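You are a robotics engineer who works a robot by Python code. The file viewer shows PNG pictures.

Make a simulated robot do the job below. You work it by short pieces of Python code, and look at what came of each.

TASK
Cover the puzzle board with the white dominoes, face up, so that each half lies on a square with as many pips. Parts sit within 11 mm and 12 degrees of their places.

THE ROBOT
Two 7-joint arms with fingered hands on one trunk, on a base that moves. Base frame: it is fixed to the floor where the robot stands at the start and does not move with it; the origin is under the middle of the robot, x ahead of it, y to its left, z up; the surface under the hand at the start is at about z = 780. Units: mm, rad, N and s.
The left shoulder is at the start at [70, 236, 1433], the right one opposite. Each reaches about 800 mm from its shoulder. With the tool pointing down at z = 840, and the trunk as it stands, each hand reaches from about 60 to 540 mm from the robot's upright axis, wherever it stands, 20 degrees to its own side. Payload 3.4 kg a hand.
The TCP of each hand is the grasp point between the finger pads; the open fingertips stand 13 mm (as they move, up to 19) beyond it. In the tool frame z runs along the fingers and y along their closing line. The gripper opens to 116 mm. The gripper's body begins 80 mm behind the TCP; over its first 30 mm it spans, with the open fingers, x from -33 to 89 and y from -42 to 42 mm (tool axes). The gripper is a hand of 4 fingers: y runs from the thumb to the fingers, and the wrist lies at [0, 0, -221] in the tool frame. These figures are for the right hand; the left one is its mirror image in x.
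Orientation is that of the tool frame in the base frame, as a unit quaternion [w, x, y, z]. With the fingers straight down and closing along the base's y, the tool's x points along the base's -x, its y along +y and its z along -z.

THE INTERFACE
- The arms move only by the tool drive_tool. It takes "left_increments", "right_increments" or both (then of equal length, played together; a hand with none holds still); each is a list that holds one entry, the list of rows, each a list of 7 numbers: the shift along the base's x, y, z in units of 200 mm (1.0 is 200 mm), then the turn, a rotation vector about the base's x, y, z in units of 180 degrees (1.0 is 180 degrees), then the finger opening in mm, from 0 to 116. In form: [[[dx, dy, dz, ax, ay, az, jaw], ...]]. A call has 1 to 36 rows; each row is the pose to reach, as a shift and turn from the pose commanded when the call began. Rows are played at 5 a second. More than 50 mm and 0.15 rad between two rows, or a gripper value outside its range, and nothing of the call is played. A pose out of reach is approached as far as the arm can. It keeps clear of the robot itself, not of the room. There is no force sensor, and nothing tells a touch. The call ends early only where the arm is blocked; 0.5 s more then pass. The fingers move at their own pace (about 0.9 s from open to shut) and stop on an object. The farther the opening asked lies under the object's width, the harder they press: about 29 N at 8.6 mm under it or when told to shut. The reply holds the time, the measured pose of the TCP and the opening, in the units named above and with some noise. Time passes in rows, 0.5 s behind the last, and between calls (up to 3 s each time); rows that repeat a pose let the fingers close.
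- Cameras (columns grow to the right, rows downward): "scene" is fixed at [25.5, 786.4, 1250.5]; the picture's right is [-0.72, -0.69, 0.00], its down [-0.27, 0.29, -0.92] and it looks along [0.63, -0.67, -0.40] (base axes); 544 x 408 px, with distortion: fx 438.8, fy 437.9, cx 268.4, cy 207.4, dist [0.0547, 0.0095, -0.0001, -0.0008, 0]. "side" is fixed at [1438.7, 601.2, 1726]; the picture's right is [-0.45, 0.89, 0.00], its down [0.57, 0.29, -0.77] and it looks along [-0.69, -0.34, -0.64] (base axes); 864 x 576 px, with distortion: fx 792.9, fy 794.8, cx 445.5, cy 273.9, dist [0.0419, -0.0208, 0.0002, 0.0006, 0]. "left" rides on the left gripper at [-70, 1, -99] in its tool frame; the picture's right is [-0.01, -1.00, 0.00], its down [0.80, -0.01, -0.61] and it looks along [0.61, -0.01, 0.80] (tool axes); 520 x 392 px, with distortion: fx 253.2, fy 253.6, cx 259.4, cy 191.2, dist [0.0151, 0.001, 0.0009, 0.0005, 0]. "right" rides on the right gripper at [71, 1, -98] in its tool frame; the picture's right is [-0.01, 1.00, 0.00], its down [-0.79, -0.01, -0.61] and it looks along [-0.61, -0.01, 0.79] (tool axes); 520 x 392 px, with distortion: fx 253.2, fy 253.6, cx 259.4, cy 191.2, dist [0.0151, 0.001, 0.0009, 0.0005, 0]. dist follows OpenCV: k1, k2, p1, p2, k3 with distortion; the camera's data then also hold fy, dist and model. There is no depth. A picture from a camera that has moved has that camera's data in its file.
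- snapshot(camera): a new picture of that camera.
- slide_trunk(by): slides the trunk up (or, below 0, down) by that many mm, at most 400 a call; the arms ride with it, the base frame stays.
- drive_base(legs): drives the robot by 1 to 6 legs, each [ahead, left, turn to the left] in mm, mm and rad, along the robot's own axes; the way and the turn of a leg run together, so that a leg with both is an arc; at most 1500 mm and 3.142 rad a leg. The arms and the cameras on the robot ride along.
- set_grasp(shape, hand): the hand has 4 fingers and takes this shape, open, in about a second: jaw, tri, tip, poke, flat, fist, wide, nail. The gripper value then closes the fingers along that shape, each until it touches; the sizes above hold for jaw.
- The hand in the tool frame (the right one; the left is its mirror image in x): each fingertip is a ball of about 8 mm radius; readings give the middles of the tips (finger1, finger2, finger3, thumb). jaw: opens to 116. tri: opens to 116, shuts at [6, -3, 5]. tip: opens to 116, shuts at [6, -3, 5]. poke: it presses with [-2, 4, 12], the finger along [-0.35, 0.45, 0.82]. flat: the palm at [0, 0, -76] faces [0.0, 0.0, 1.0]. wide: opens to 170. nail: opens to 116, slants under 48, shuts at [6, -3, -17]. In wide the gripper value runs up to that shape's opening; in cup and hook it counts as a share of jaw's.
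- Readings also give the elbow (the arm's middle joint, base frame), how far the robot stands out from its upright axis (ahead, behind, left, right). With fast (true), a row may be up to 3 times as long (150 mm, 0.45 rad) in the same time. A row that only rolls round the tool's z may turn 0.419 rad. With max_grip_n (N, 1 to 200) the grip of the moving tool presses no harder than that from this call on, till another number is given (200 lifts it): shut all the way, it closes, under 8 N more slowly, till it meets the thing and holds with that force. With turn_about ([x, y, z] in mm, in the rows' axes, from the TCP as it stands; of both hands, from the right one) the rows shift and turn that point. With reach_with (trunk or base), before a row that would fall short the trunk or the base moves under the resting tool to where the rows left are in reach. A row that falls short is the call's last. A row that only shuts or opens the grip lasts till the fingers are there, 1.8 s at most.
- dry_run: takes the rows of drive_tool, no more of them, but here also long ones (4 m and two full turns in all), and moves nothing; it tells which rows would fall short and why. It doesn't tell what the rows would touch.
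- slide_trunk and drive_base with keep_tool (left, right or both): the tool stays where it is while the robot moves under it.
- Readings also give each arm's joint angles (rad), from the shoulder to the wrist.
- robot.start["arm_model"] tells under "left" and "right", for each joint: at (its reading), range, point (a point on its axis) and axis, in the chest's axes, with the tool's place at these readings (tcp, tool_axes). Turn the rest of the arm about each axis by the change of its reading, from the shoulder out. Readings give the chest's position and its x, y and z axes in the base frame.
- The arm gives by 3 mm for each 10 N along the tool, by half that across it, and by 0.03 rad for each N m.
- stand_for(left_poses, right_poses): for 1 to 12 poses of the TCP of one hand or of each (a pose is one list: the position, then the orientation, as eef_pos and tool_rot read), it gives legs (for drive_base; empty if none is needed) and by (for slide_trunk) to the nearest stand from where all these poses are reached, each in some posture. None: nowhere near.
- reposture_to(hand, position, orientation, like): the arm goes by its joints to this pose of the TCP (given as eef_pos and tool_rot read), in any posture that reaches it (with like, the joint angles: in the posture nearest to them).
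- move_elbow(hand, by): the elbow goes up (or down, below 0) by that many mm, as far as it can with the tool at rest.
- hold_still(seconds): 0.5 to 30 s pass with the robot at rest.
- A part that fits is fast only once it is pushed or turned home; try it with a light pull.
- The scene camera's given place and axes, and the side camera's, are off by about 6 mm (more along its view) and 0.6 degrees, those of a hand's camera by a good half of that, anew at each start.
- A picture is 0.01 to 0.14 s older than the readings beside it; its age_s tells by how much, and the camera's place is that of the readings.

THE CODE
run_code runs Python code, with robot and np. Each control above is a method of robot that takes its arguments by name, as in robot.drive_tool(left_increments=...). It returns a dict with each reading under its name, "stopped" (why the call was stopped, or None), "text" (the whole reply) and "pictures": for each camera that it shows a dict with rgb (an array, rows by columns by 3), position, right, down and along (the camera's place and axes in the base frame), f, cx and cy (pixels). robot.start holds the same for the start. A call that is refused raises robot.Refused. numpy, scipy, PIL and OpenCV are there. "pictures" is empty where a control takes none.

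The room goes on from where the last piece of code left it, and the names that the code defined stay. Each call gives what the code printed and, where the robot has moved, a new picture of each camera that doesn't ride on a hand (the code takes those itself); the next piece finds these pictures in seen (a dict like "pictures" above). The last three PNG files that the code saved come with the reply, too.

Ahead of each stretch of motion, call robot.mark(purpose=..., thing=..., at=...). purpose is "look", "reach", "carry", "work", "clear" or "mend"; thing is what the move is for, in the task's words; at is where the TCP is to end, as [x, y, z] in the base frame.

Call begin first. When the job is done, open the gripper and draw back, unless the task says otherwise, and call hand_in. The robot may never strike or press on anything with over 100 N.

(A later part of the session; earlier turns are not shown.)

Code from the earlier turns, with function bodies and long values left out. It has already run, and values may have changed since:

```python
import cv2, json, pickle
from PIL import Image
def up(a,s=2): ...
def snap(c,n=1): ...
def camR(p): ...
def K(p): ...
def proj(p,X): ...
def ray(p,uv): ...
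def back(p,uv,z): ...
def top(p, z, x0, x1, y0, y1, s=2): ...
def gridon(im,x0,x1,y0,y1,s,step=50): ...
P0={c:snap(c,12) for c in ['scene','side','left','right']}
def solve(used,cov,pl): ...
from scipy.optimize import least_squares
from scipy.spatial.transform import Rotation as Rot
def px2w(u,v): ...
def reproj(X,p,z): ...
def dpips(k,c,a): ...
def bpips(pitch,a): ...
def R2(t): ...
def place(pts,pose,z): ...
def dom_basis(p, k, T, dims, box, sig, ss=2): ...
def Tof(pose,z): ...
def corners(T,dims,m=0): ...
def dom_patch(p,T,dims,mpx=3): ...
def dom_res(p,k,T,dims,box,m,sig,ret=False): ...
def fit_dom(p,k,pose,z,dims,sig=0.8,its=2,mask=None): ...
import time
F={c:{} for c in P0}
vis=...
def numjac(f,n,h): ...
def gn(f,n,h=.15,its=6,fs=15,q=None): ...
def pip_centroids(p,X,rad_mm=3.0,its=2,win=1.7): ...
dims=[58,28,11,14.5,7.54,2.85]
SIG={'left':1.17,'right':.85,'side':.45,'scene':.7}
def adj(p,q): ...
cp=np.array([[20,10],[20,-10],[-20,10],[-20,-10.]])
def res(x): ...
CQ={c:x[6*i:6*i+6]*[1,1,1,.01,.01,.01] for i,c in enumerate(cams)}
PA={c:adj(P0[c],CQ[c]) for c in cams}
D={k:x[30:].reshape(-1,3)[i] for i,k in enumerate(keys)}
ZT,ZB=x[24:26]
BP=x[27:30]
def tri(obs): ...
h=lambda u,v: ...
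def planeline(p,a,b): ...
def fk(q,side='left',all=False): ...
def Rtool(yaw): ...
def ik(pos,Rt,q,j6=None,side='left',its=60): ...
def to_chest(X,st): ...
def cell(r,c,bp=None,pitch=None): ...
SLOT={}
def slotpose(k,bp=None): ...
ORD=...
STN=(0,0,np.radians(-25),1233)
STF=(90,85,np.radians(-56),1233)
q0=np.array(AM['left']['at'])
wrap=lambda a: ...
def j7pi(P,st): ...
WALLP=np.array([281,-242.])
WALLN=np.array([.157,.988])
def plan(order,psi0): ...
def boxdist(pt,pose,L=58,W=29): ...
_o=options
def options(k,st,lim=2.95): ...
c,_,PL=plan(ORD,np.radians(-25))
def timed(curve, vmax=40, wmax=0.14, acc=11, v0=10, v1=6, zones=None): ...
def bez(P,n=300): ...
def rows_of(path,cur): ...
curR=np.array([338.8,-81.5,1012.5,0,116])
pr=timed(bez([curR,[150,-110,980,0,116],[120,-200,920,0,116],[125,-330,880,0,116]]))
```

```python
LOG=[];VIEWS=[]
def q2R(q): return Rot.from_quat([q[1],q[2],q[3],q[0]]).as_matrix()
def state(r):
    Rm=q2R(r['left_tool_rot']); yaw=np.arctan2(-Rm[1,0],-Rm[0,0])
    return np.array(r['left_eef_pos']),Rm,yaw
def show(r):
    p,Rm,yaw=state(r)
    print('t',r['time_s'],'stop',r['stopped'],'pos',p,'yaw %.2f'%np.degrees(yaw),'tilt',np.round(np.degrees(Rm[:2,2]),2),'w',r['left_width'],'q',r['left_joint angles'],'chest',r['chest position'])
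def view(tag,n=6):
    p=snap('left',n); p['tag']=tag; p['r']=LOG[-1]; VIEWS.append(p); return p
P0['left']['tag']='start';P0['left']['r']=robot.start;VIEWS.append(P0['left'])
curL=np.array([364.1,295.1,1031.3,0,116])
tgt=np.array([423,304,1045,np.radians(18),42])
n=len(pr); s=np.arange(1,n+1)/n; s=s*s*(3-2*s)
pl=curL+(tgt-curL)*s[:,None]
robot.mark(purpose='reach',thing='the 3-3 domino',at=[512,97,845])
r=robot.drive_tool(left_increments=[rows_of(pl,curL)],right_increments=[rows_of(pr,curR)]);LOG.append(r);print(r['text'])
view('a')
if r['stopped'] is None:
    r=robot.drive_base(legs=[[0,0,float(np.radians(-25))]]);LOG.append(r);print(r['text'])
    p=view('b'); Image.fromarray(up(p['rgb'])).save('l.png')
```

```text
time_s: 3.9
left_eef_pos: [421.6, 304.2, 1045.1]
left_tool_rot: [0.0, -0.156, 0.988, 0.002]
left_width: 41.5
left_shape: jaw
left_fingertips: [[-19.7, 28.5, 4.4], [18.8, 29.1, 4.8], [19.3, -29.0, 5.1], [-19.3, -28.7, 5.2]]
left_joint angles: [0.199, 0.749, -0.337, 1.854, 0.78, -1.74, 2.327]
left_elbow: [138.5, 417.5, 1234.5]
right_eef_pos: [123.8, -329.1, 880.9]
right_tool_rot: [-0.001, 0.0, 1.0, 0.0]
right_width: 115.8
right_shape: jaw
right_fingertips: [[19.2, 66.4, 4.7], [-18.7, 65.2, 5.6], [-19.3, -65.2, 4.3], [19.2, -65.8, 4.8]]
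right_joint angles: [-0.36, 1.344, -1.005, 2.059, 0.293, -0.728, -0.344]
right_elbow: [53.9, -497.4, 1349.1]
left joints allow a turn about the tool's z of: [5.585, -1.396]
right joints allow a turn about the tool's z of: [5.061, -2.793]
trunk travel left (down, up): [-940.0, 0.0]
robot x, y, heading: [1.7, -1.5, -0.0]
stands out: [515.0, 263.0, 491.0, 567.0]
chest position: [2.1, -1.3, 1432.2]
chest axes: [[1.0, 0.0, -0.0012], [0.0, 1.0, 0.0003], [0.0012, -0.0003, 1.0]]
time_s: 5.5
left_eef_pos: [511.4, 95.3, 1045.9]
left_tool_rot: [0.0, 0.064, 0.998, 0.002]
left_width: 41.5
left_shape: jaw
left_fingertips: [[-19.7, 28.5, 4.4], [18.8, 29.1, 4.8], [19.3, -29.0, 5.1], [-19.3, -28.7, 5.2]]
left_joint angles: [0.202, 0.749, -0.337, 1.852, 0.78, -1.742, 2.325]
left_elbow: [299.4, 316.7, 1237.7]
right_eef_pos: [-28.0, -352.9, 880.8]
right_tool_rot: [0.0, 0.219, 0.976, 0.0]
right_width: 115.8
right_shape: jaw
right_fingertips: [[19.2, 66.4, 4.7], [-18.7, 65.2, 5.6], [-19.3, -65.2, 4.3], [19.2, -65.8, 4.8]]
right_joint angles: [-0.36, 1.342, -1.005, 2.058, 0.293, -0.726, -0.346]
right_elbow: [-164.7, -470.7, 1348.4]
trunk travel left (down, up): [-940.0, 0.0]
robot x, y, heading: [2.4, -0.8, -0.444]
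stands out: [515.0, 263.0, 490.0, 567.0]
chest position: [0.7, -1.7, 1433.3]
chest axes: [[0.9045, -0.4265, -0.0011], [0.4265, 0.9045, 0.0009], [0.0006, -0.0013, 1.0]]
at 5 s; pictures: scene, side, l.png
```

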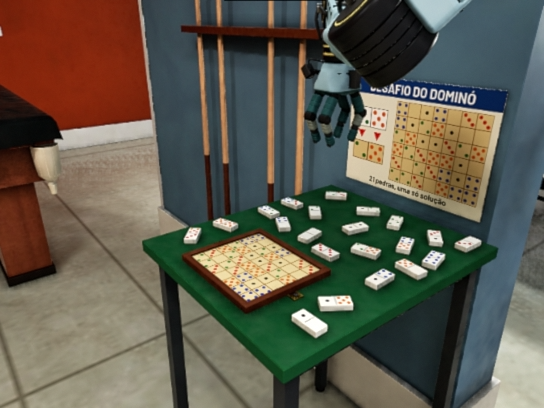

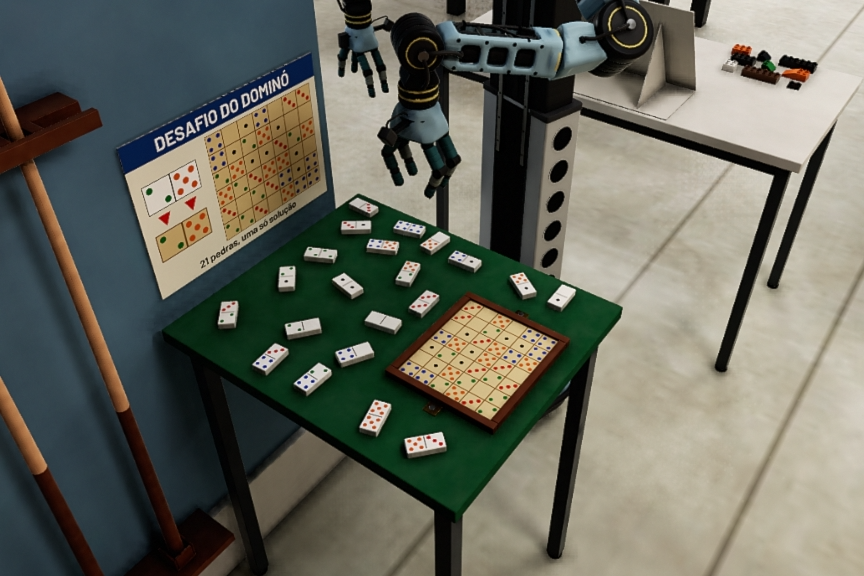

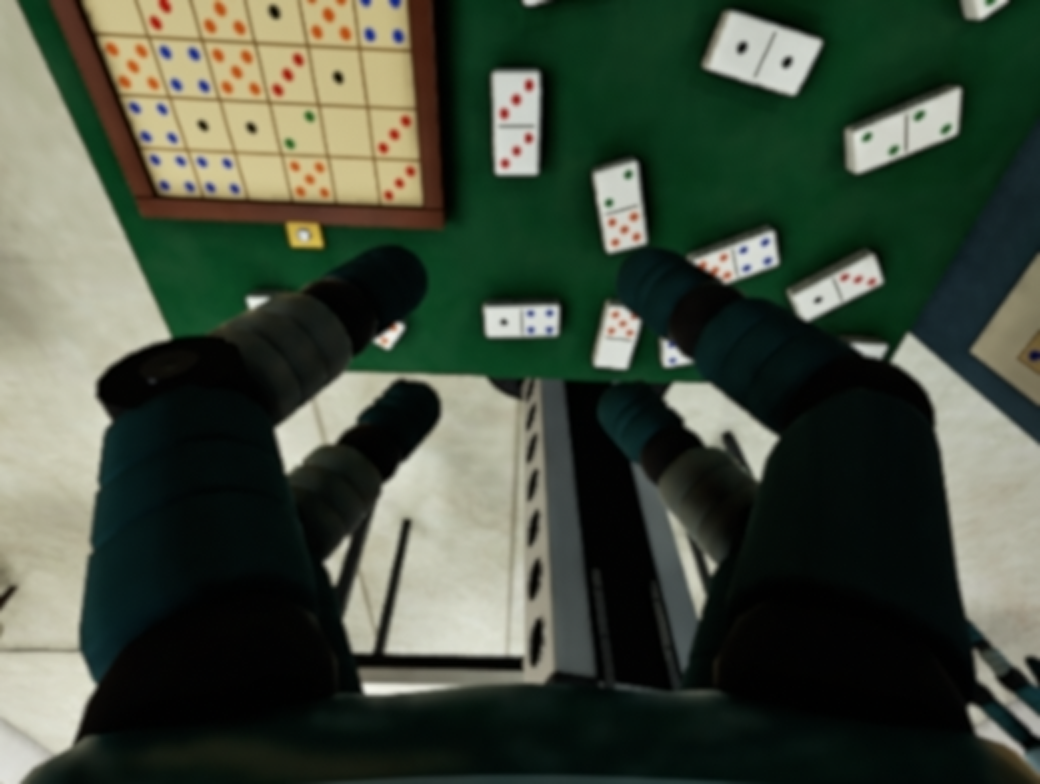

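```python
robot.mark(purpose='reach',thing='the 3-3 domino',at=[512,97,846])
r=robot.slide_trunk(by=-200);LOG.append(r);show(r);print(r['left_fingertips'],r['right_elbow'])
p=view('c',10); Image.fromarray(up(p['rgb'])).save('l.png')
for v in VIEWS:
    pos,Rm,yaw=state(v['r']); print(v['tag'],np.round(Rm.T@(v['position']-pos),2),np.round(camR(v)@Rm,4).tolist())
```

```text
t 8.5 stop None pos [509.9  95.2 846.6] yaw -7.34 tilt [0.12 0.11] w 41.5 q [0.199, 0.749, -0.339, 1.85, 0.778, -1.737, 2.325] chest [-0.2, -0.1, 1235.9]
[[-19.7, 28.5, 4.4], [18.8, 29.1, 4.8], [19.3, -29.0, 5.1], [-19.3, -28.7, 5.2]] [-160.3, -474.5, 1145.2]
start [-70.9    0.7  -99.84] [[-0.0095, -1.0, 0.0011], [0.7951, -0.0083, -0.6064], [0.6063, -0.0049, 0.7952]]
a [-69.26  -0.15 -99.66] [[-0.0089, -1.0, -0.0005], [0.7951, -0.0068, -0.6065], [0.6065, -0.0057, 0.7951]]
b [-71.25  -0.31 -98.42] [[-0.0105, -0.9999, 0.0018], [0.7958, -0.0094, -0.6055], [0.6055, -0.0049, 0.7958]]
c [-72.04  -1.12 -98.57] [[-0.0092, -1.0, -0.0016], [0.7948, -0.0063, -0.6069], [0.6068, -0.0069, 0.7948]]
at 9 s; pictures: scene, side, l.png
```

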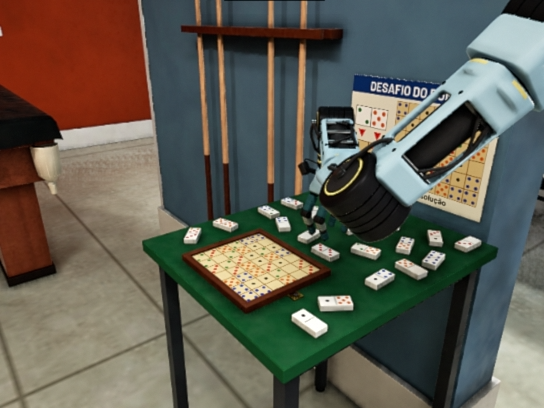

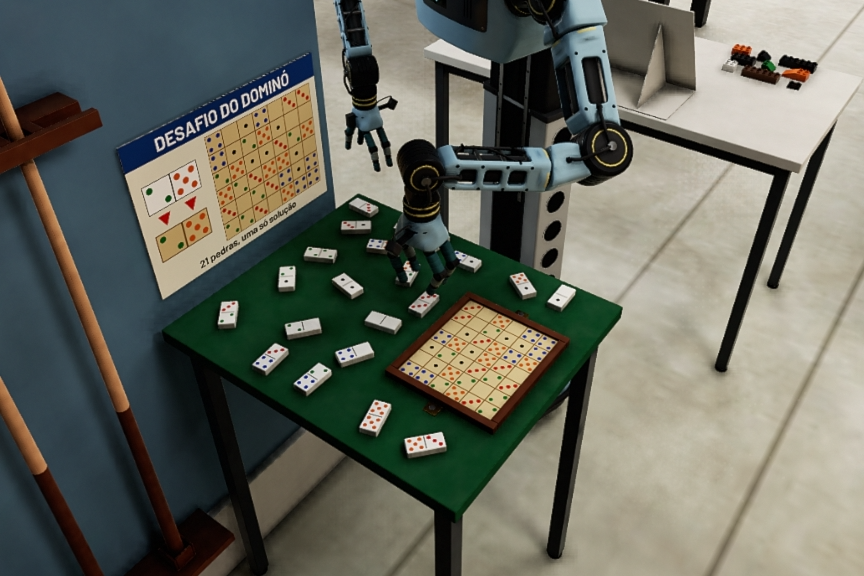

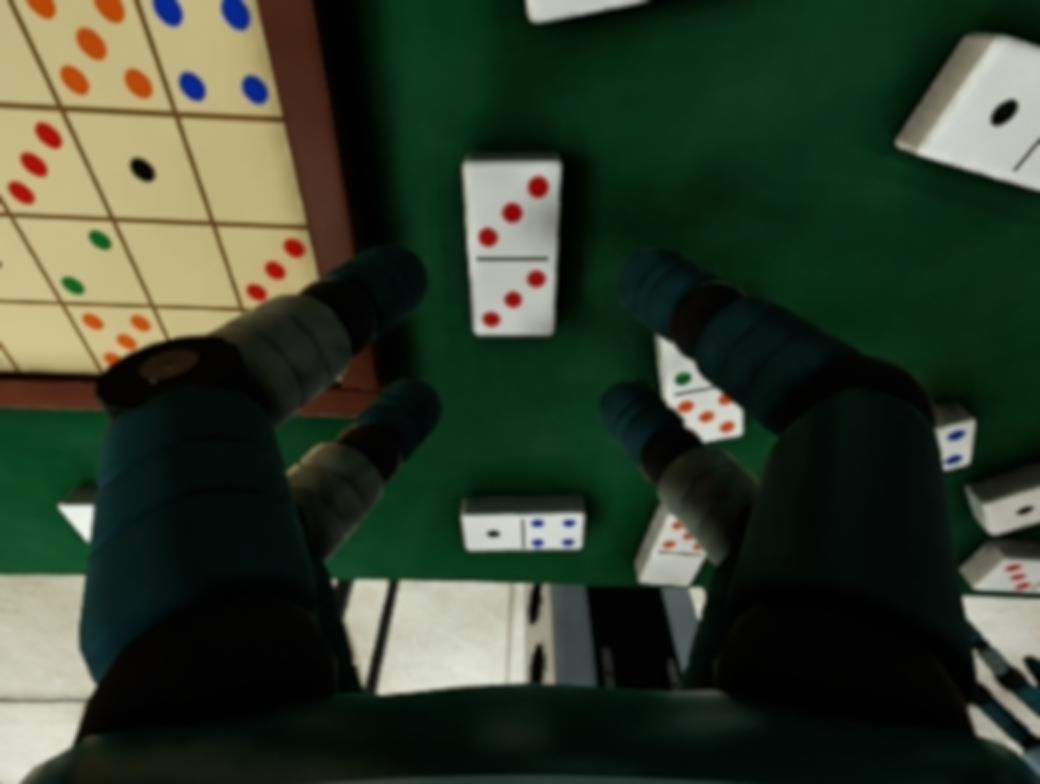

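```python
p=adj(VIEWS[-1],np.zeros(6)); k=(3,3)
pose,rr_=fit_dom(p,k,D[k]+[2,0,0],791,dims,sig=1.15,its=3);print(pose,rr_)
box,m=dom_patch(p,Tof(pose,791),dims,3)
sc=np.array([1,1,1,.5,.5,.5])
f=lambda q:dom_res(p,k,Tof(pose+q[:3]*[1,1,.03],791),np.array(dims)+q[3:9]*sc,box,m,1.15+q[9]*.2)
q,r_=gn(f,10,its=6);print(np.round(np.array(dims)+q[3:9]*sc,2),1.15+q[9]*.2,r_)
Image.fromarray(np.hstack([up(top(p,791,475,555,55,135,s=5),2),up(top(p,789,460,590,130,260,s=40/13),2)])).save('a.png')
Image.fromarray(up(np.clip((p['rgb'][60:260,110:390]/255.)**.6*255,0,255).astype(np.uint8),5)).save('b.png')
```

```text
[514.90549783  95.08594434   3.02579646] 13.385577364958733
[58.13 28.48  5.07 14.68  7.64  2.89] 1.1852537101254952 11.538517449036906
at 9 s; pictures: a.png, b.png
```

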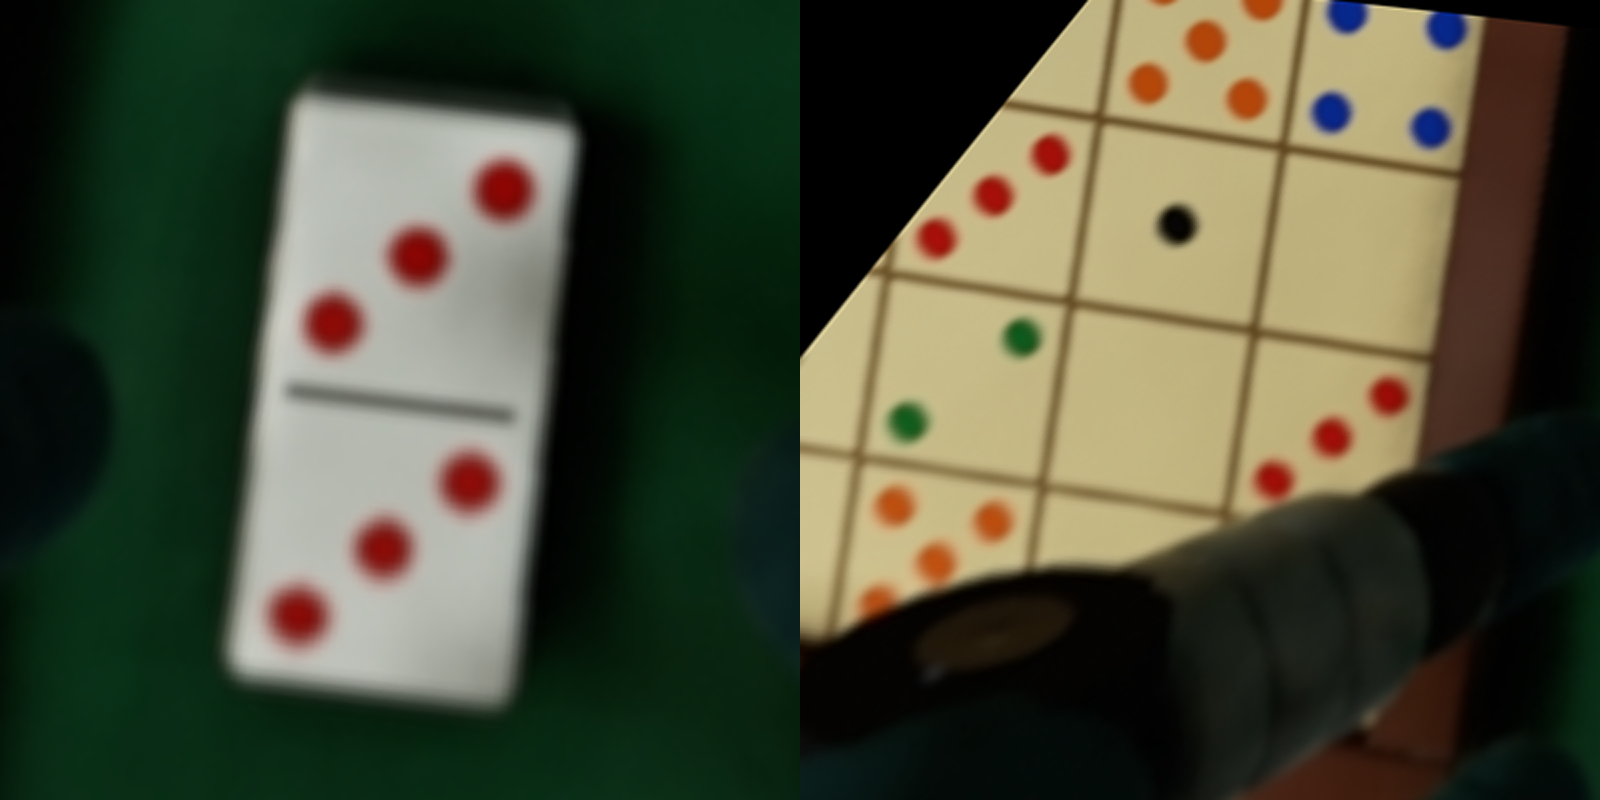

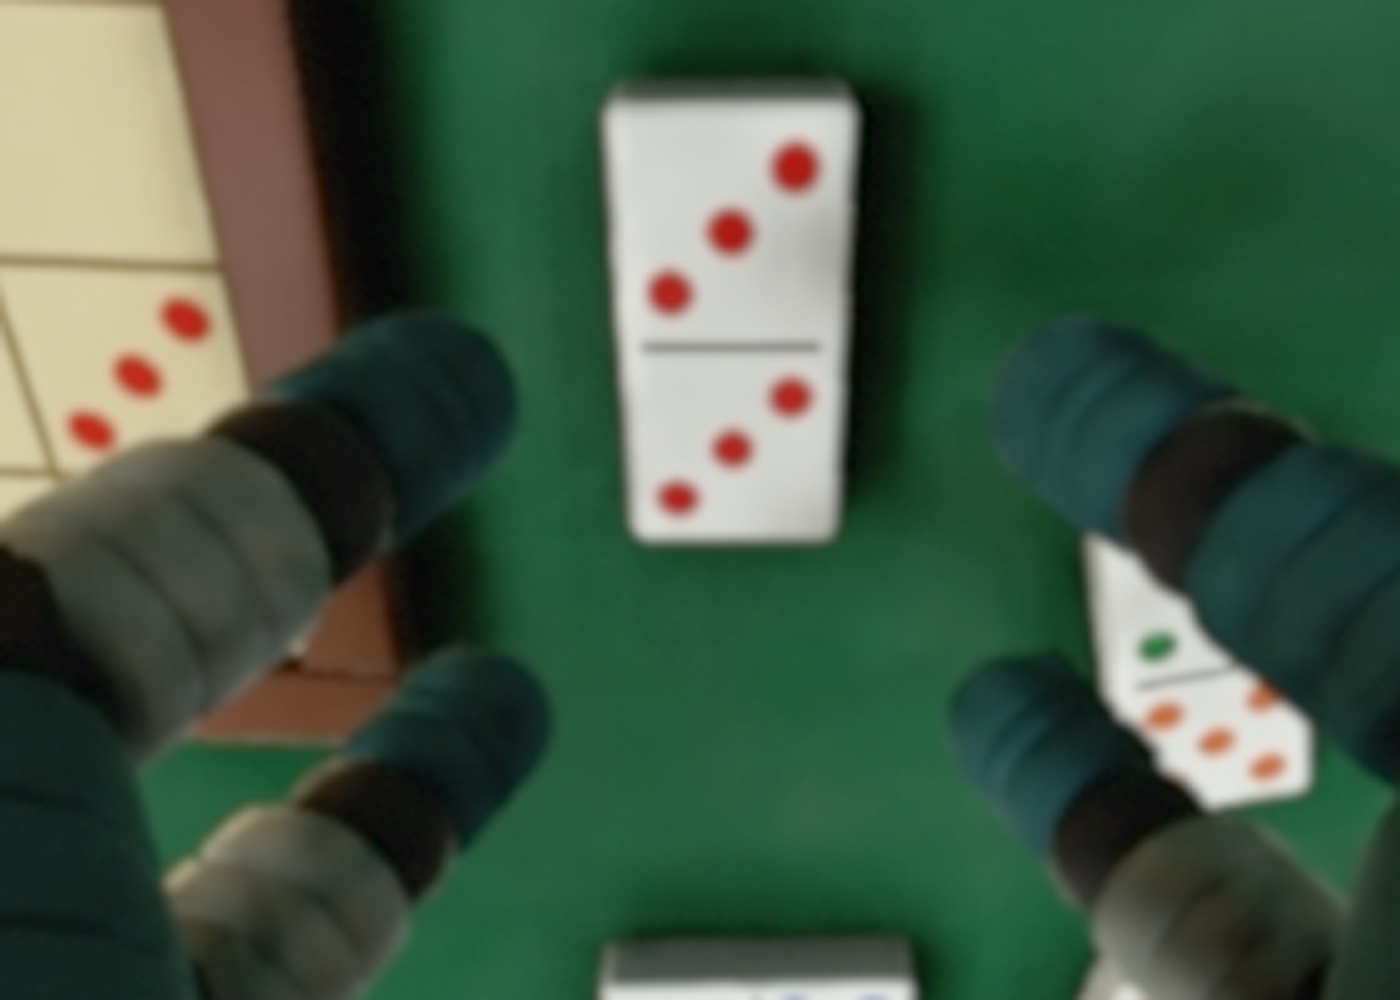

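```python
from scipy.special import erf
POLY42=np.array([(0,784),(70,740),(85,680),(78,600),(95,400),(100,370),(150,340),(215,330),(250,300),(305,285),(350,250),(400,240),(430,270),(428,300),(385,335),(350,370),(280,430),(295,465),(330,440),(375,390),(410,375),(443,395),(443,425),(400,470),(380,510),(335,565),(360,690),(690,690),(712,560),(660,510),(640,465),(597,420),(597,390),(630,375),(670,390),(700,440),(755,470),(775,435),(700,385),(670,345),(620,305),(612,270),(645,243),(690,255),(745,285),(790,298),(860,345),(900,362),(938,400),(945,490),(975,600),(978,700),(1040,784)])
def polymask(P):
    m=np.ones((392,520),np.uint8); cv2.fillPoly(m,[np.round(P/2).astype(np.int32)],0); return m>0
M42=polymask(POLY42)
def pipfit(p,X,Rm,rp,sig,search=3,mask=None,minncc=.93):
    # X: centre, Rm: columns span the face
    g=p.get('_g')
    if g is None: g=p['_g']=p['rgb'].astype(np.float32)@np.array([.25,.55,.2],np.float32)
    if (X-p['position'])@p['along']<20: return None
    P=proj(p,np.array([X,X+Rm[:,0],X+Rm[:,1]])); uv=P[0]; J=(P[1:]-P[0]).T; Ji=np.linalg.inv(J)
    sv=np.linalg.svd(J)[1]
    if sv[1]*rp<1.0: return None
    rw=rp+1.7; rr=int(sv[0]*rw)+2; H,W=g.shape
    if not(0<=uv[0]<W and 0<=uv[1]<H): return None
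    ss=3; o=(np.arange((2*rr+1)*ss)+.5)/ss-.5-rr; OU,OV=np.meshgrid(o,o)
    def tm(d):
        dm=np.hypot(Ji[0,0]*(OU-d[0])+Ji[0,1]*(OV-d[1]),Ji[1,0]*(OU-d[0])+Ji[1,1]*(OV-d[1]))
        t=np.clip((rp-dm)*sv[1]*ss+.5,0,1).astype(np.float32)
        return cv2.GaussianBlur(t,(0,0),sig*ss)[1::3,1::3],dm[1::3,1::3]<rw
    t0,w0=tm((0,0)); u0,v0=int(round(uv[0])),int(round(uv[1]))
    gp=p.get('_gp')
    if gp is None: gp=p['_gp']=cv2.copyMakeBorder(g,60,60,60,60,cv2.BORDER_CONSTANT,value=0)
    s=search; A=gp[60+v0-rr-s:60+v0+rr+s+1,60+u0-rr-s:60+u0+rr+s+1]
    if A.shape!=(2*(rr+s)+1,)*2: return None
    sc=cv2.matchTemplate(A,-t0,cv2.TM_CCOEFF_NORMED,mask=w0.astype(np.float32)); sc=np.nan_to_num(sc,nan=-1,posinf=-1,neginf=-1)
    j,i=np.unravel_index(sc.argmax(),sc.shape); u0+=i-s; v0+=j-s
    if u0-rr+1<0 or v0-rr+1<0 or u0+rr-1>=W or v0+rr-1>=H: return None
    I=gp[60+v0-rr:60+v0+rr+1,60+u0-rr:60+u0+rr+1]
    ok=np.pad(np.ones((H,W),bool) if mask is None else mask,2)[2+v0-rr:2+v0+rr+1,2+u0-rr:2+u0+rr+1]
    if (ok&w0).sum()<.93*w0.sum(): return None
    d=np.zeros(2); U=OU[1::3,1::3];V=OV[1::3,1::3]
    for it in range(4):
        t,w=tm(d); w=w&ok; gy,gx=np.gradient(t)
        A=np.stack([t[w],gx[w],gy[w],np.ones(w.sum())]+([(U*(1-t))[w],(V*(1-t))[w]] if sv[1]*rp>3.5 else []),1)
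        co=np.linalg.lstsq(A,I[w],rcond=None)[0]
        if co[0]>-12: return None
        d=d-np.clip(co[1:3]/co[0],-.7,.7)*.9
        if np.abs(d).max()>2: return None
    ncc=np.sqrt(max(0,1-np.var(A@co-I[w])/np.var(I[w])))
    if ncc<minncc: return None
    c=np.array([u0,v0])+d
    # perspective bias of a disc's centre
    a=np.linspace(0,2*np.pi,8,endpoint=False); ring=proj(p,X+rp*(np.outer(np.cos(a),Rm[:,0])+np.outer(np.sin(a),Rm[:,1])))
    return c-(ring.mean(0)-uv)*1.0
# mount correction in the camera's own axes
def mounted(p,mq,e=None):
    p=dict(p); Rm=camR(p); p['position']=p['position']+Rm.T@mq[:3]; Rm=Rot.from_rotvec(mq[3:]).as_matrix()@Rm
    if e is not None: p['position']=p['position']+e[:3]; Rm=Rm@Rot.from_rotvec(e[3:]).as_matrix().T
    p['right'],p['down'],p['along']=Rm; return p
Rl=camR(P0['left']); MQ=np.r_[Rl@CQ['left'][:3],-Rl@CQ['left'][3:]]
PITCH=30.3; BA_=.273; DC,DA=14.5,7.54
def obs_board(p,sig,mask=None,search=3,bp=None,zb=None):
    X=place(bpips(PITCH,BA_*PITCH),BP if bp is None else bp,ZB if zb is None else zb); out=[]
    for i,x in enumerate(X):
        c=pipfit(p,x,np.eye(3),3.3,sig,search,mask)
        if c is not None: out.append((i,c))
    return out
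def obs_dom(p,k,T,sig,mask=None,search=3):
    out=[]
    for i,x in enumerate(dpips(k,DC,DA)):
        c=pipfit(p,T[0]@np.r_[x,0]+T[1],T[0],2.88,sig,search,mask)
        if c is not None: out.append((i,c))
    return out
def drawobs(p,pts,s=2):
    im=up(p['rgb'],s).copy()
    for c in pts: cv2.circle(im,tuple(np.round((np.array(c)+.5)*s-.5).astype(int).tolist()),2,(0,255,255),-1)
    return im
t0=time.time()
for v in VIEWS:
    p=mounted(v,MQ); mk=None if v['tag']=='start' else M42; sr=5 if v['tag']=='c' else 3
    v['ob']=obs_board(p,1.15,mk,sr); v['od']={k:obs_dom(p,k,Tof(D[k],ZT),1.15,mk,sr) for k in D}
    print(v['tag'],len(v['ob']),sum(len(o) for o in v['od'].values()))
for c in('side','scene','right'):
    v=P0[c]; p=PA[c]; v['ob']=obs_board(p,SIG[c],None,1) if c!='right' else []; v['od']={k:obs_dom(p,k,Tof(D[k],ZT),SIG[c],None,1) if k in vis[c] else [] for k in D}
    print(c,len(v['ob']),sum(len(o) for o in v['od'].values()))
print(time.time()-t0)
allp=lambda v:[c for i,c in v['ob']]+[c for o in v['od'].values() for i,c in o]
Image.fromarray(drawobs(VIEWS[2],allp(VIEWS[2]))).save('a.png');Image.fromarray(drawobs(VIEWS[3],allp(VIEWS[3]))).save('b.png')
```

```text
start 0 21
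a 8 33
b 42 34
c 15 22
side 96 58
scene 3 1
right 0 50
5.3507606983184814
at 9 s; pictures: a.png, b.png
```

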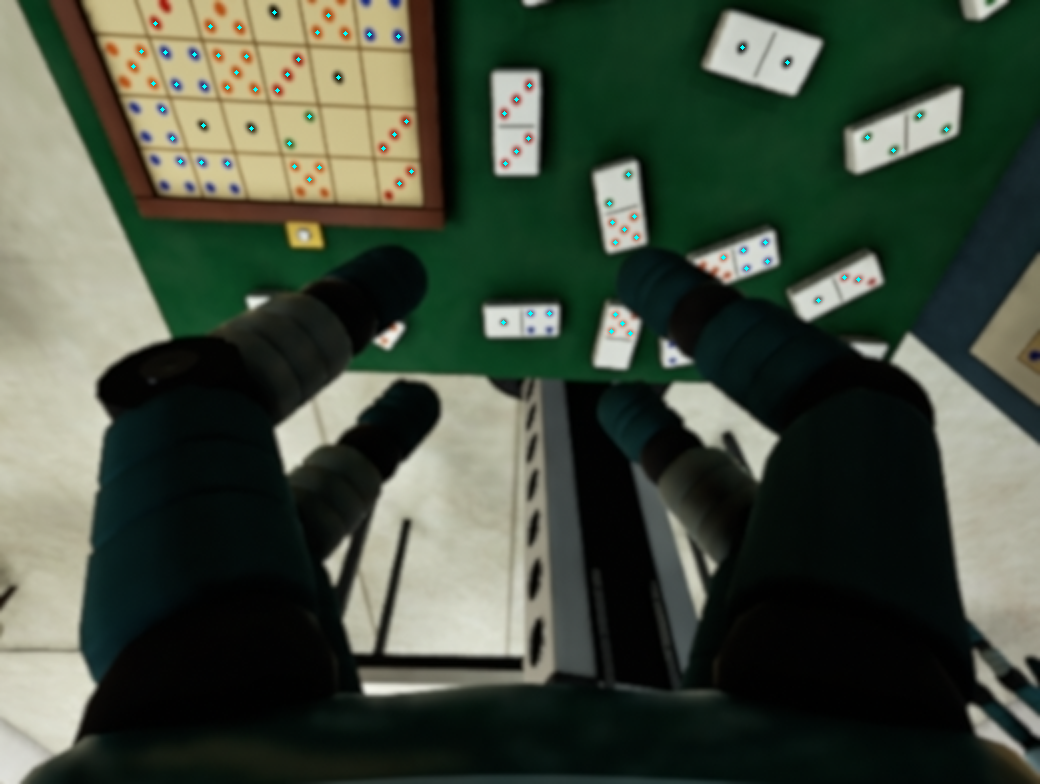

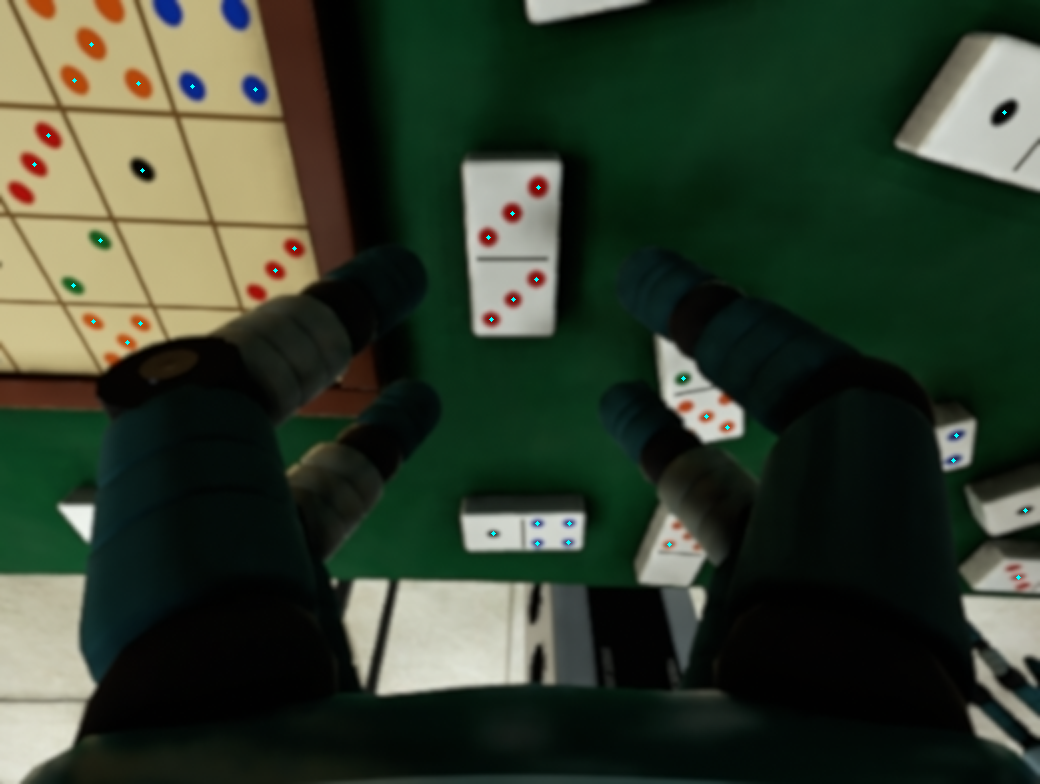

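```python
def bundle(views,verbose=True,sp=.5,sr=.001):
    global MQ,BP,ZB,ZT,PITCH,BA_,DC,DA,D
    fc=['side','scene','right']; nv=len(views); keys=list(D)
    x0=np.r_[MQ,np.concatenate([CQ[c] for c in fc]),BP,ZB,ZT,PITCH,BA_,DC,DA,np.concatenate([D[k] for k in keys]),np.concatenate([v.get('e',np.zeros(6)) for v in views])]
    iD=33; iV=iD+63
    edge=[(c,k,proj(P0[c],place(cp,F[c][k][0],791))) for c in fc for k in F[c] if F[c][k][1]<15]
    def vres(p,v,x,s):
        r=[]; 
        if v['ob']:
            i=[a for a,b in v['ob']]; r.append((proj(p,place(bpips(x[29],x[29]*x[30])[i],x[24:27],x[27]))-np.array([b for a,b in v['ob']])).ravel())
        X=[];U=[]
        for k,o in v['od'].items():
            if o:
                j=iD+3*keys.index(k); X.append(place(dpips(k,x[31],x[32])[[a for a,b in o]],x[j:j+3],x[28])); U+=[b for a,b in o]
        if U: r.append((proj(p,np.concatenate(X))-np.array(U)).ravel())
        return np.concatenate(r)/s if r else np.zeros(0)
    def fres(x):
        r=[];cq={c:adj(P0[c],x[6+6*i:12+6*i]) for i,c in enumerate(fc)}
        for i,c in enumerate(fc):
            r.append(vres(cq[c],P0[c],x,.15)); s=1 if i<2 else .55
            r.append(x[6+6*i:9+6*i]/(4*s)); r.append(x[9+6*i:12+6*i]/(.006*s))
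        for c,k,uv in edge:
            j=iD+3*keys.index(k); r.append((proj(cq[c],place(cp,x[j:j+3],x[28]))-uv).ravel()/.3)
        r.append(x[:3]/2.2); r.append(x[3:6]/.0035)
        return np.concatenate(r)
    def one(i,x):
        e=x[iV+6*i:iV+6*i+6]; return np.r_[vres(mounted(views[i],x[:6],e),views[i],x,.12),e[:3]/sp,e[3:]/sr]
    x=x0.copy(); n=len(x); hs=np.full(n,1e-4)
    for it in range(6):
        H=np.zeros((n,n));g=np.zeros(n);allr=[]
        blocks=[(fres,list(range(iV)))]
        for i,v in enumerate(views):
            idx=list(range(6))+list(range(24,33))+[iD+3*keys.index(k)+j for k,o in v['od'].items() if o for j in range(3)]+list(range(iV+6*i,iV+6*i+6))
            blocks.append((lambda x,i=i:one(i,x),idx))
        for f,idx in blocks:
            r=f(x); J=np.zeros((len(r),len(idx)))
            for a,j in enumerate(idx):
                y=x.copy();y[j]+=1e-5;J[:,a]=(f(y)-r)/1e-5
            w=1/(1+(r/(2.5 if it>1 else 10))**2)
            H[np.ix_(idx,idx)]+=J.T@(J*w[:,None]); g[idx]+=J.T@(r*w); allr.append(r)
        dx=-np.linalg.solve(H+1e-9*np.eye(n),g); x+=dx
    sd=np.sqrt(np.diag(np.linalg.inv(H)))
    MQ=x[:6];BP=x[24:27];ZB,ZT,PITCH,BA_,DC,DA=x[27:33]
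    for i,c in enumerate(fc): CQ[c]=x[6+6*i:12+6*i]; PA[c]=adj(P0[c],CQ[c])
    D={k:x[iD+3*i:iD+3*i+3] for i,k in enumerate(keys)}
    for i,v in enumerate(views): v['e']=x[iV+6*i:iV+6*i+6]
    if verbose:
        np.set_printoptions(suppress=True,linewidth=170)
        print('mount',np.round(MQ,4),'sd',np.round(sd[:6],4)); print('BP,ZB,ZT,pitch,ba,dc,da',np.round(x[24:33],3),'sd',np.round(sd[24:33],3))
        for v,r in zip(views,allr[1:]): print(v['tag'],len(r)//2-3,'rms px %.2f'%(np.sqrt(np.mean(r[:-6]**2))*.12),np.round(v['e'][:3],2),np.round(v['e'][3:]*1000,1))
bundle(VIEWS)
print(D[(3,3)])
```

```text
mount [ 2.1791  0.7849  1.4355  0.0024  0.0009 -0.0014] sd [1.2264 1.2841 1.3184 0.0008 0.0011 0.0013]
BP,ZB,ZT,pitch,ba,dc,da [589.04  237.667  -0.157 789.795 792.673  30.072   0.271  14.509   7.569] sd [1.219 1.243 0.001 1.478 1.478 0.038 0.    0.022 0.013]
start 21 rms px 0.07 [-0.37 -0.77 -0.57] [-0.1  0.3 -0.1]
a 41 rms px 0.74 [ 0.52  0.41 -0.07] [-0.2 -0.3  0.2]
b 76 rms px 0.07 [-1.09 -0.4   0.67] [-1.   0.6 -0.5]
c 37 rms px 0.85 [ 0.43  1.2  -0.01] [ 2.9 -0.5  0.3]
[514.17756652  94.57185248   3.02038603]
at 9 s; pictures: none, as the robot has not moved
```

```python
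def prune(v,th=.6):
    p=mounted(v,MQ,v.get('e')); X=place(bpips(PITCH,PITCH*BA_),BP,ZB); n=0
    a=[(i,c) for i,c in v['ob'] if np.linalg.norm(proj(p,X[i])-c)<th]; n+=len(v['ob'])-len(a); v['ob']=a
    for k,o in v['od'].items():
        X=place(dpips(k,DC,DA),D[k],ZT) if o else None
        a=[(i,c) for i,c in o if np.linalg.norm(proj(p,X[i])-c)<th]; n+=len(o)-len(a); v['od'][k]=a
    return n
print([prune(v) for v in VIEWS]); bundle(VIEWS)
# tool pose implied by a picture
CT=np.array([-70.3,.6,-99.2]); RCT=np.mean([camR(v)@state(v['r'])[1] for v in VIEWS],0); U_,_,V_=np.linalg.svd(RCT); RCT=U_@V_
def toolof(v,e=True):
    p=mounted(v,np.zeros(6),v.get('e') if e else None); Rm=camR(p).T@RCT; return p['position']-Rm@CT,Rm
for v in VIEWS:
    a,Rm=toolof(v); b,Rb=toolof(v,False); c_,Rc,_=state(v['r'])
    print(v['tag'],np.round(a,1),np.round(b,1),c_,np.round(Rm[:2,2]*1e3,1),np.round(Rb[:2,2]*1e3,1),np.round(Rc[:2,2]*1e3,1))
v=VIEWS[-1]; p=mounted(v,MQ,v['e']); a,Rm=toolof(v)
im=up(np.clip((v['rgb']/255.)**.55*255,0,255).astype(np.uint8),4).copy()
for x_ in(-19,19):
    for y_ in(-28.75,28.75):
        c=a+Rm@[x_,y_,5]; d=c-p['position']; d/=np.linalg.norm(d); e1=np.cross(d,[0,0,1.]);e1/=np.linalg.norm(e1);e2=np.cross(d,e1)
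        for t in np.linspace(0,6.28,40):
            uv=proj(p,c+8*(np.cos(t)*e1+np.sin(t)*e2)); cv2.circle(im,tuple(np.round((uv+.5)*4-.5).astype(int).tolist()),1,(255,255,0),-1)
Image.fromarray(im[400:1000,600:1500]).save('a.png')
```

```text
[0, 2, 0, 2]
mount [ 2.1622  0.8159  1.4507  0.0023  0.0009 -0.0014] sd [1.2254 1.2841 1.3184 0.0008 0.0011 0.0013]
BP,ZB,ZT,pitch,ba,dc,da [589.016 237.692  -0.157 789.798 792.673  30.072   0.271  14.508   7.569] sd [1.219 1.242 0.001 1.478 1.479 0.038 0.    0.022 0.013]
start 21 rms px 0.07 [-0.37 -0.77 -0.57] [-0.1  0.3 -0.1]
a 39 rms px 0.10 [ 0.52  0.41 -0.06] [-0.1 -0.3  0.2]
b 76 rms px 0.07 [-1.1  -0.4   0.67] [-1.   0.6 -0.5]
c 35 rms px 0.09 [ 0.43  1.21 -0.01] [ 2.8 -0.5  0.3]
start [ 364.3  294.5 1031.4] [ 364.7  295.3 1031.9] [ 364.1  295.1 1031.3] [-2.3  0.8] [-2.1  0.9] [-2.  0.]
a [ 421.4  303.5 1045.5] [ 420.8  303.1 1045.6] [ 421.6  304.2 1045.1] [-0.3  3.1] [-0.6  3.3] [-0.6  4. ]
b [ 511.2   93.9 1045.7] [ 512.3   94.4 1045. ] [ 511.4   95.3 1045.9] [0.8 4.4] [1.4 5.4] [0.3 4. ]
c [511.8  94.6 846. ] [511.3  93.1 846. ] [509.9  95.2 846.6] [1.7 3. ] [1.2 0.1] [2.1 1.9]
at 9 s; pictures: a.png
```

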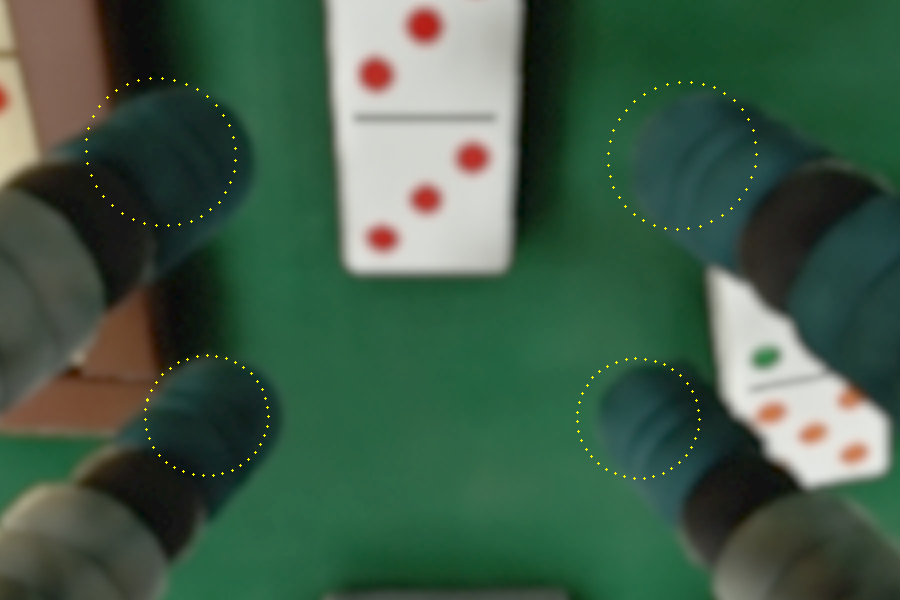

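```python
from scipy.ndimage import map_coordinates
v=VIEWS[-1]; I=v['rgb'].astype(float); feat=I[...,2]-.5*I[...,1]
def tipcam(mq): 
    return mounted({**v,'position':CT,'right':RCT[0],'down':RCT[1],'along':RCT[2]},mq)
pc=tipcam(MQ); EDG=[]
for x_ in(-19,19):
    for y_ in(-28.8,28.8):
        c=np.array([x_,y_,5.]); uv=proj(pc,c)+[5,2.5]; rad=8*253/np.linalg.norm(c-CT)
        for t in np.radians(np.arange(-45,100,8)):
            d=np.array([np.cos(t)*np.sign(y_),-np.sin(t)]); s=np.arange(rad-6,rad+6,.1)
            pr_=map_coordinates(cv2.GaussianBlur(feat,(0,0),.7),[uv[1]+d[1]*s,uv[0]+d[0]*s],order=3)
            a,b=pr_[:15].mean(),pr_[-15:].mean()
            if a-b>4:
                g=np.gradient(pr_); j=np.argmin(g); EDG.append((c,uv+d*s[j]))
print(len(EDG))
EC=np.array([e[0] for e in EDG]);EU=np.array([e[1] for e in EDG])
def tipres(mq,r=8):
    pc=tipcam(mq); d=ray(pc,EU); w=EC-pc['position']; return np.linalg.norm(np.cross(w,d),axis=1)-r
for free in(0,1):
    rr=least_squares(lambda q:tipres(np.r_[q[:3],MQ[3:]],8+q[3]*free),np.r_[MQ[:3],0],loss='soft_l1',f_scale=.2)
    print(rr.x,np.std(rr.fun),tipcam(np.r_[rr.x[:3],MQ[3:]])['position'],np.sqrt(np.diag(np.linalg.pinv(rr.jac.T@rr.jac)))*np.std(rr.fun))
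print(tipcam(MQ)['position'])
```

```text
50
[-0.45046577 -0.33681903  1.70944363  0.        ] 0.4446594750649498 [-69.52714041   1.04343489 -97.63647272] [0.16201872 0.23552496 0.91458541 0.        ]
[-0.4988298  -0.60001427  2.54585286  0.18192989] 0.4287460003211674 [-69.22886948   1.08912299 -96.81176776] [0.16125492 0.34290747 1.19302717 0.16326127]
[-68.79222411  -1.57652513 -98.54067412]
at 9 s; pictures: none, as the robot has not moved
```

```python
import inspect
MPRIOR=None
def bundle(views,verbose=True,sp=.55,sr=.001,its=5):
    global MQ,BP,ZB,ZT,PITCH,BA_,DC,DA,D
    fc=['side','scene','right']; nv=len(views); keys=list(D)
    x0=np.r_[MQ,np.concatenate([CQ[c] for c in fc]),BP,ZB,ZT,PITCH,BA_,DC,DA,np.concatenate([D[k] for k in keys]),np.concatenate([v.get('e',np.zeros(6)) for v in views])]
    iD=33; iV=iD+63
    edge=[(c,k,proj(P0[c],place(cp,F[c][k][0],791))) for c in fc for k in F[c] if F[c][k][1]<15]
    def vres(p,v,x,s):
        r=[]; 
        if v['ob']:
            i=[a for a,b in v['ob']]; r.append((proj(p,place(bpips(x[29],x[29]*x[30])[i],x[24:27],x[27]))-np.array([b for a,b in v['ob']])).ravel())
        X=[];U=[]
        for k,o in v['od'].items():
            if o:
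                j=iD+3*keys.index(k); X.append(place(dpips(k,x[31],x[32])[[a for a,b in o]],x[j:j+3],x[28])); U+=[b for a,b in o]
        if U: r.append((proj(p,np.concatenate(X))-np.array(U)).ravel())
        return np.concatenate(r)/s if r else np.zeros(0)
    def fres(x):
        r=[];cq={c:adj(P0[c],x[6+6*i:12+6*i]) for i,c in enumerate(fc)}
        for i,c in enumerate(fc):
            r.append(vres(cq[c],P0[c],x,.15)); s=1 if i<2 else .55
            r.append(x[6+6*i:9+6*i]/(4*s)); r.append(x[9+6*i:12+6*i]/(.006*s))
        for c,k,uv in edge:
            j=iD+3*keys.index(k); r.append((proj(cq[c],place(cp,x[j:j+3],x[28]))-uv).ravel()/.3)
        r.append(x[:3]/2.2); r.append(x[3:6]/.0035); r.append(tipres(x[:6])/1.0); r.append([(x[29]-30)/.02])
        return np.concatenate(r)
    def one(i,x):
        e=x[iV+6*i:iV+6*i+6]; return np.r_[vres(mounted(views[i],x[:6],e),views[i],x,.12),e[:3]/sp,e[3:]/sr]
    x=x0.copy(); n=len(x)
    for it in range(its):
        H=np.zeros((n,n));g=np.zeros(n);allr=[]
        blocks=[(fres,list(range(iV)))]
        for i,v in enumerate(views):
            idx=list(range(6))+list(range(24,33))+[iD+3*keys.index(k)+j for k,o in v['od'].items() if o for j in range(3)]+list(range(iV+6*i,iV+6*i+6))
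            blocks.append((lambda x,i=i:one(i,x),idx))
        for f,idx in blocks:
            r=f(x); J=np.zeros((len(r),len(idx)))
            for a,j in enumerate(idx):
                y=x.copy();y[j]+=1e-5;J[:,a]=(f(y)-r)/1e-5
            w=1/(1+(r/(2.5 if it>1 else 10))**2)
            H[np.ix_(idx,idx)]+=J.T@(J*w[:,None]); g[idx]+=J.T@(r*w); allr.append(r)
        dx=-np.linalg.solve(H+1e-9*np.eye(n),g); x+=dx
    sd=np.sqrt(np.diag(np.linalg.inv(H)))
    MQ=x[:6];BP=x[24:27];ZB,ZT,PITCH,BA_,DC,DA=x[27:33]
    for i,c in enumerate(fc): CQ[c]=x[6+6*i:12+6*i]; PA[c]=adj(P0[c],CQ[c])
    D={k:x[iD+3*i:iD+3*i+3] for i,k in enumerate(keys)}
    for i,v in enumerate(views): v['e']=x[iV+6*i:iV+6*i+6]
    if verbose:
        print('mount',np.round(MQ,4),'sd',np.round(sd[:6],4)); print('BP,ZB,ZT,pitch,ba,dc,da',np.round(x[24:33],3),'sd',np.round(sd[24:33],3))
        for v,r in list(zip(views,allr[1:]))[-6:]: print(v['tag'],len(r)//2-3,'rms px %.2f'%(np.sqrt(np.mean(r[:-6]**2))*.12),np.round(v['e'][:3],2),np.round(v['e'][3:]*1000,1))
def tipcam(mq): return mounted({'position':CT,'right':RCT[0],'down':RCT[1],'along':RCT[2],**{k:P0['left'][k] for k in('f','fy','cx','cy','dist')}},mq)
bundle(VIEWS)
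def yawof(Rm): return np.arctan2(-Rm[1,0],-Rm[0,0])
a,Rm=toolof(VIEWS[-1]); CUR=np.r_[a,yawof(Rm),42]; print(CUR,D[(3,3)])
def go(path,grip=None,dry=True):
    global CUR
    path=np.array(path,float); assert len(path)<=36,len(path)
    rows=rows_of(path,CUR)
    if dry:
        t=robot.dry_run(left_increments=[rows])['text']
        if 'every row is in reach' not in t: raise RuntimeError(t)
    kw={} if grip is None else {'max_grip_n':grip}
    r=robot.drive_tool(left_increments=[rows],**kw); LOG.append(r); CUR=path[-1].copy(); r['cmd']=CUR.copy(); show(r)
    if r['stopped']: raise RuntimeError(r['text'])
    return r
d=D[(3,3)]; tg=np.array([d[0],d[1],791.5,d[2]-np.pi,42])
path=timed(bez([CUR,[*tg[:2],825,*tg[3:]],tg]),v1=2,acc=5); print(np.round(path,2))
robot.mark(purpose='reach',thing='the 3-3 domino',at=tg[:3].round().tolist())
r=go(path); print(r['left_fingertips'])
p=view('touch',10); Image.fromarray(up(p['rgb'])).save('l.png')
```

```text
mount [-0.492  -0.323   1.8827  0.0021  0.0006 -0.0011] sd [0.2672 0.2514 0.8806 0.0008 0.0011 0.0013]
BP,ZB,ZT,pitch,ba,dc,da [589.571 240.221  -0.157 789.314 792.183  30.017   0.271  14.483   7.556] sd [0.587 0.45  0.001 0.837 0.838 0.018 0.    0.016 0.011]
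start 21 rms px 0.07 [-0.3  -1.02 -0.61] [-0.2  0.2 -0.1]
a 39 rms px 0.11 [ 1.32  0.08 -0.16] [-0.3 -0.4  0.3]
b 76 rms px 0.07 [-1.44 -0.16  0.59] [-1.   0.8 -0.5]
c 35 rms px 0.09 [0.13 1.45 0.26] [ 2.9 -0.3  0.3]
[511.47736989  94.83359204 846.28341513  -0.12806278  42.        ] [514.91322623  97.34415111   3.02086643]
[[512.61  95.66 838.2   -0.13  42.  ]
 [513.76  96.5  826.18  -0.12  42.  ]
 [514.55  97.08 811.98  -0.12  42.  ]
 [514.84  97.29 801.25  -0.12  42.  ]
 [514.91  97.34 794.42  -0.12  42.  ]
 [514.91  97.34 791.5   -0.12  42.  ]]
t 10.1 stop None pos [514.5  98.1 793.9] yaw -6.77 tilt [-0.11  0.01] w 41.3 q [0.175, 0.7, -0.382, 1.709, 0.712, -1.6, 2.274] chest [-0.1, -0.6, 1235.0]
[[-19.7, 28.5, 4.4], [18.8, 29.1, 4.8], [19.3, -29.0, 5.1], [-19.3, -28.7, 5.2]]
at 10 s; pictures: scene, side, l.png
```

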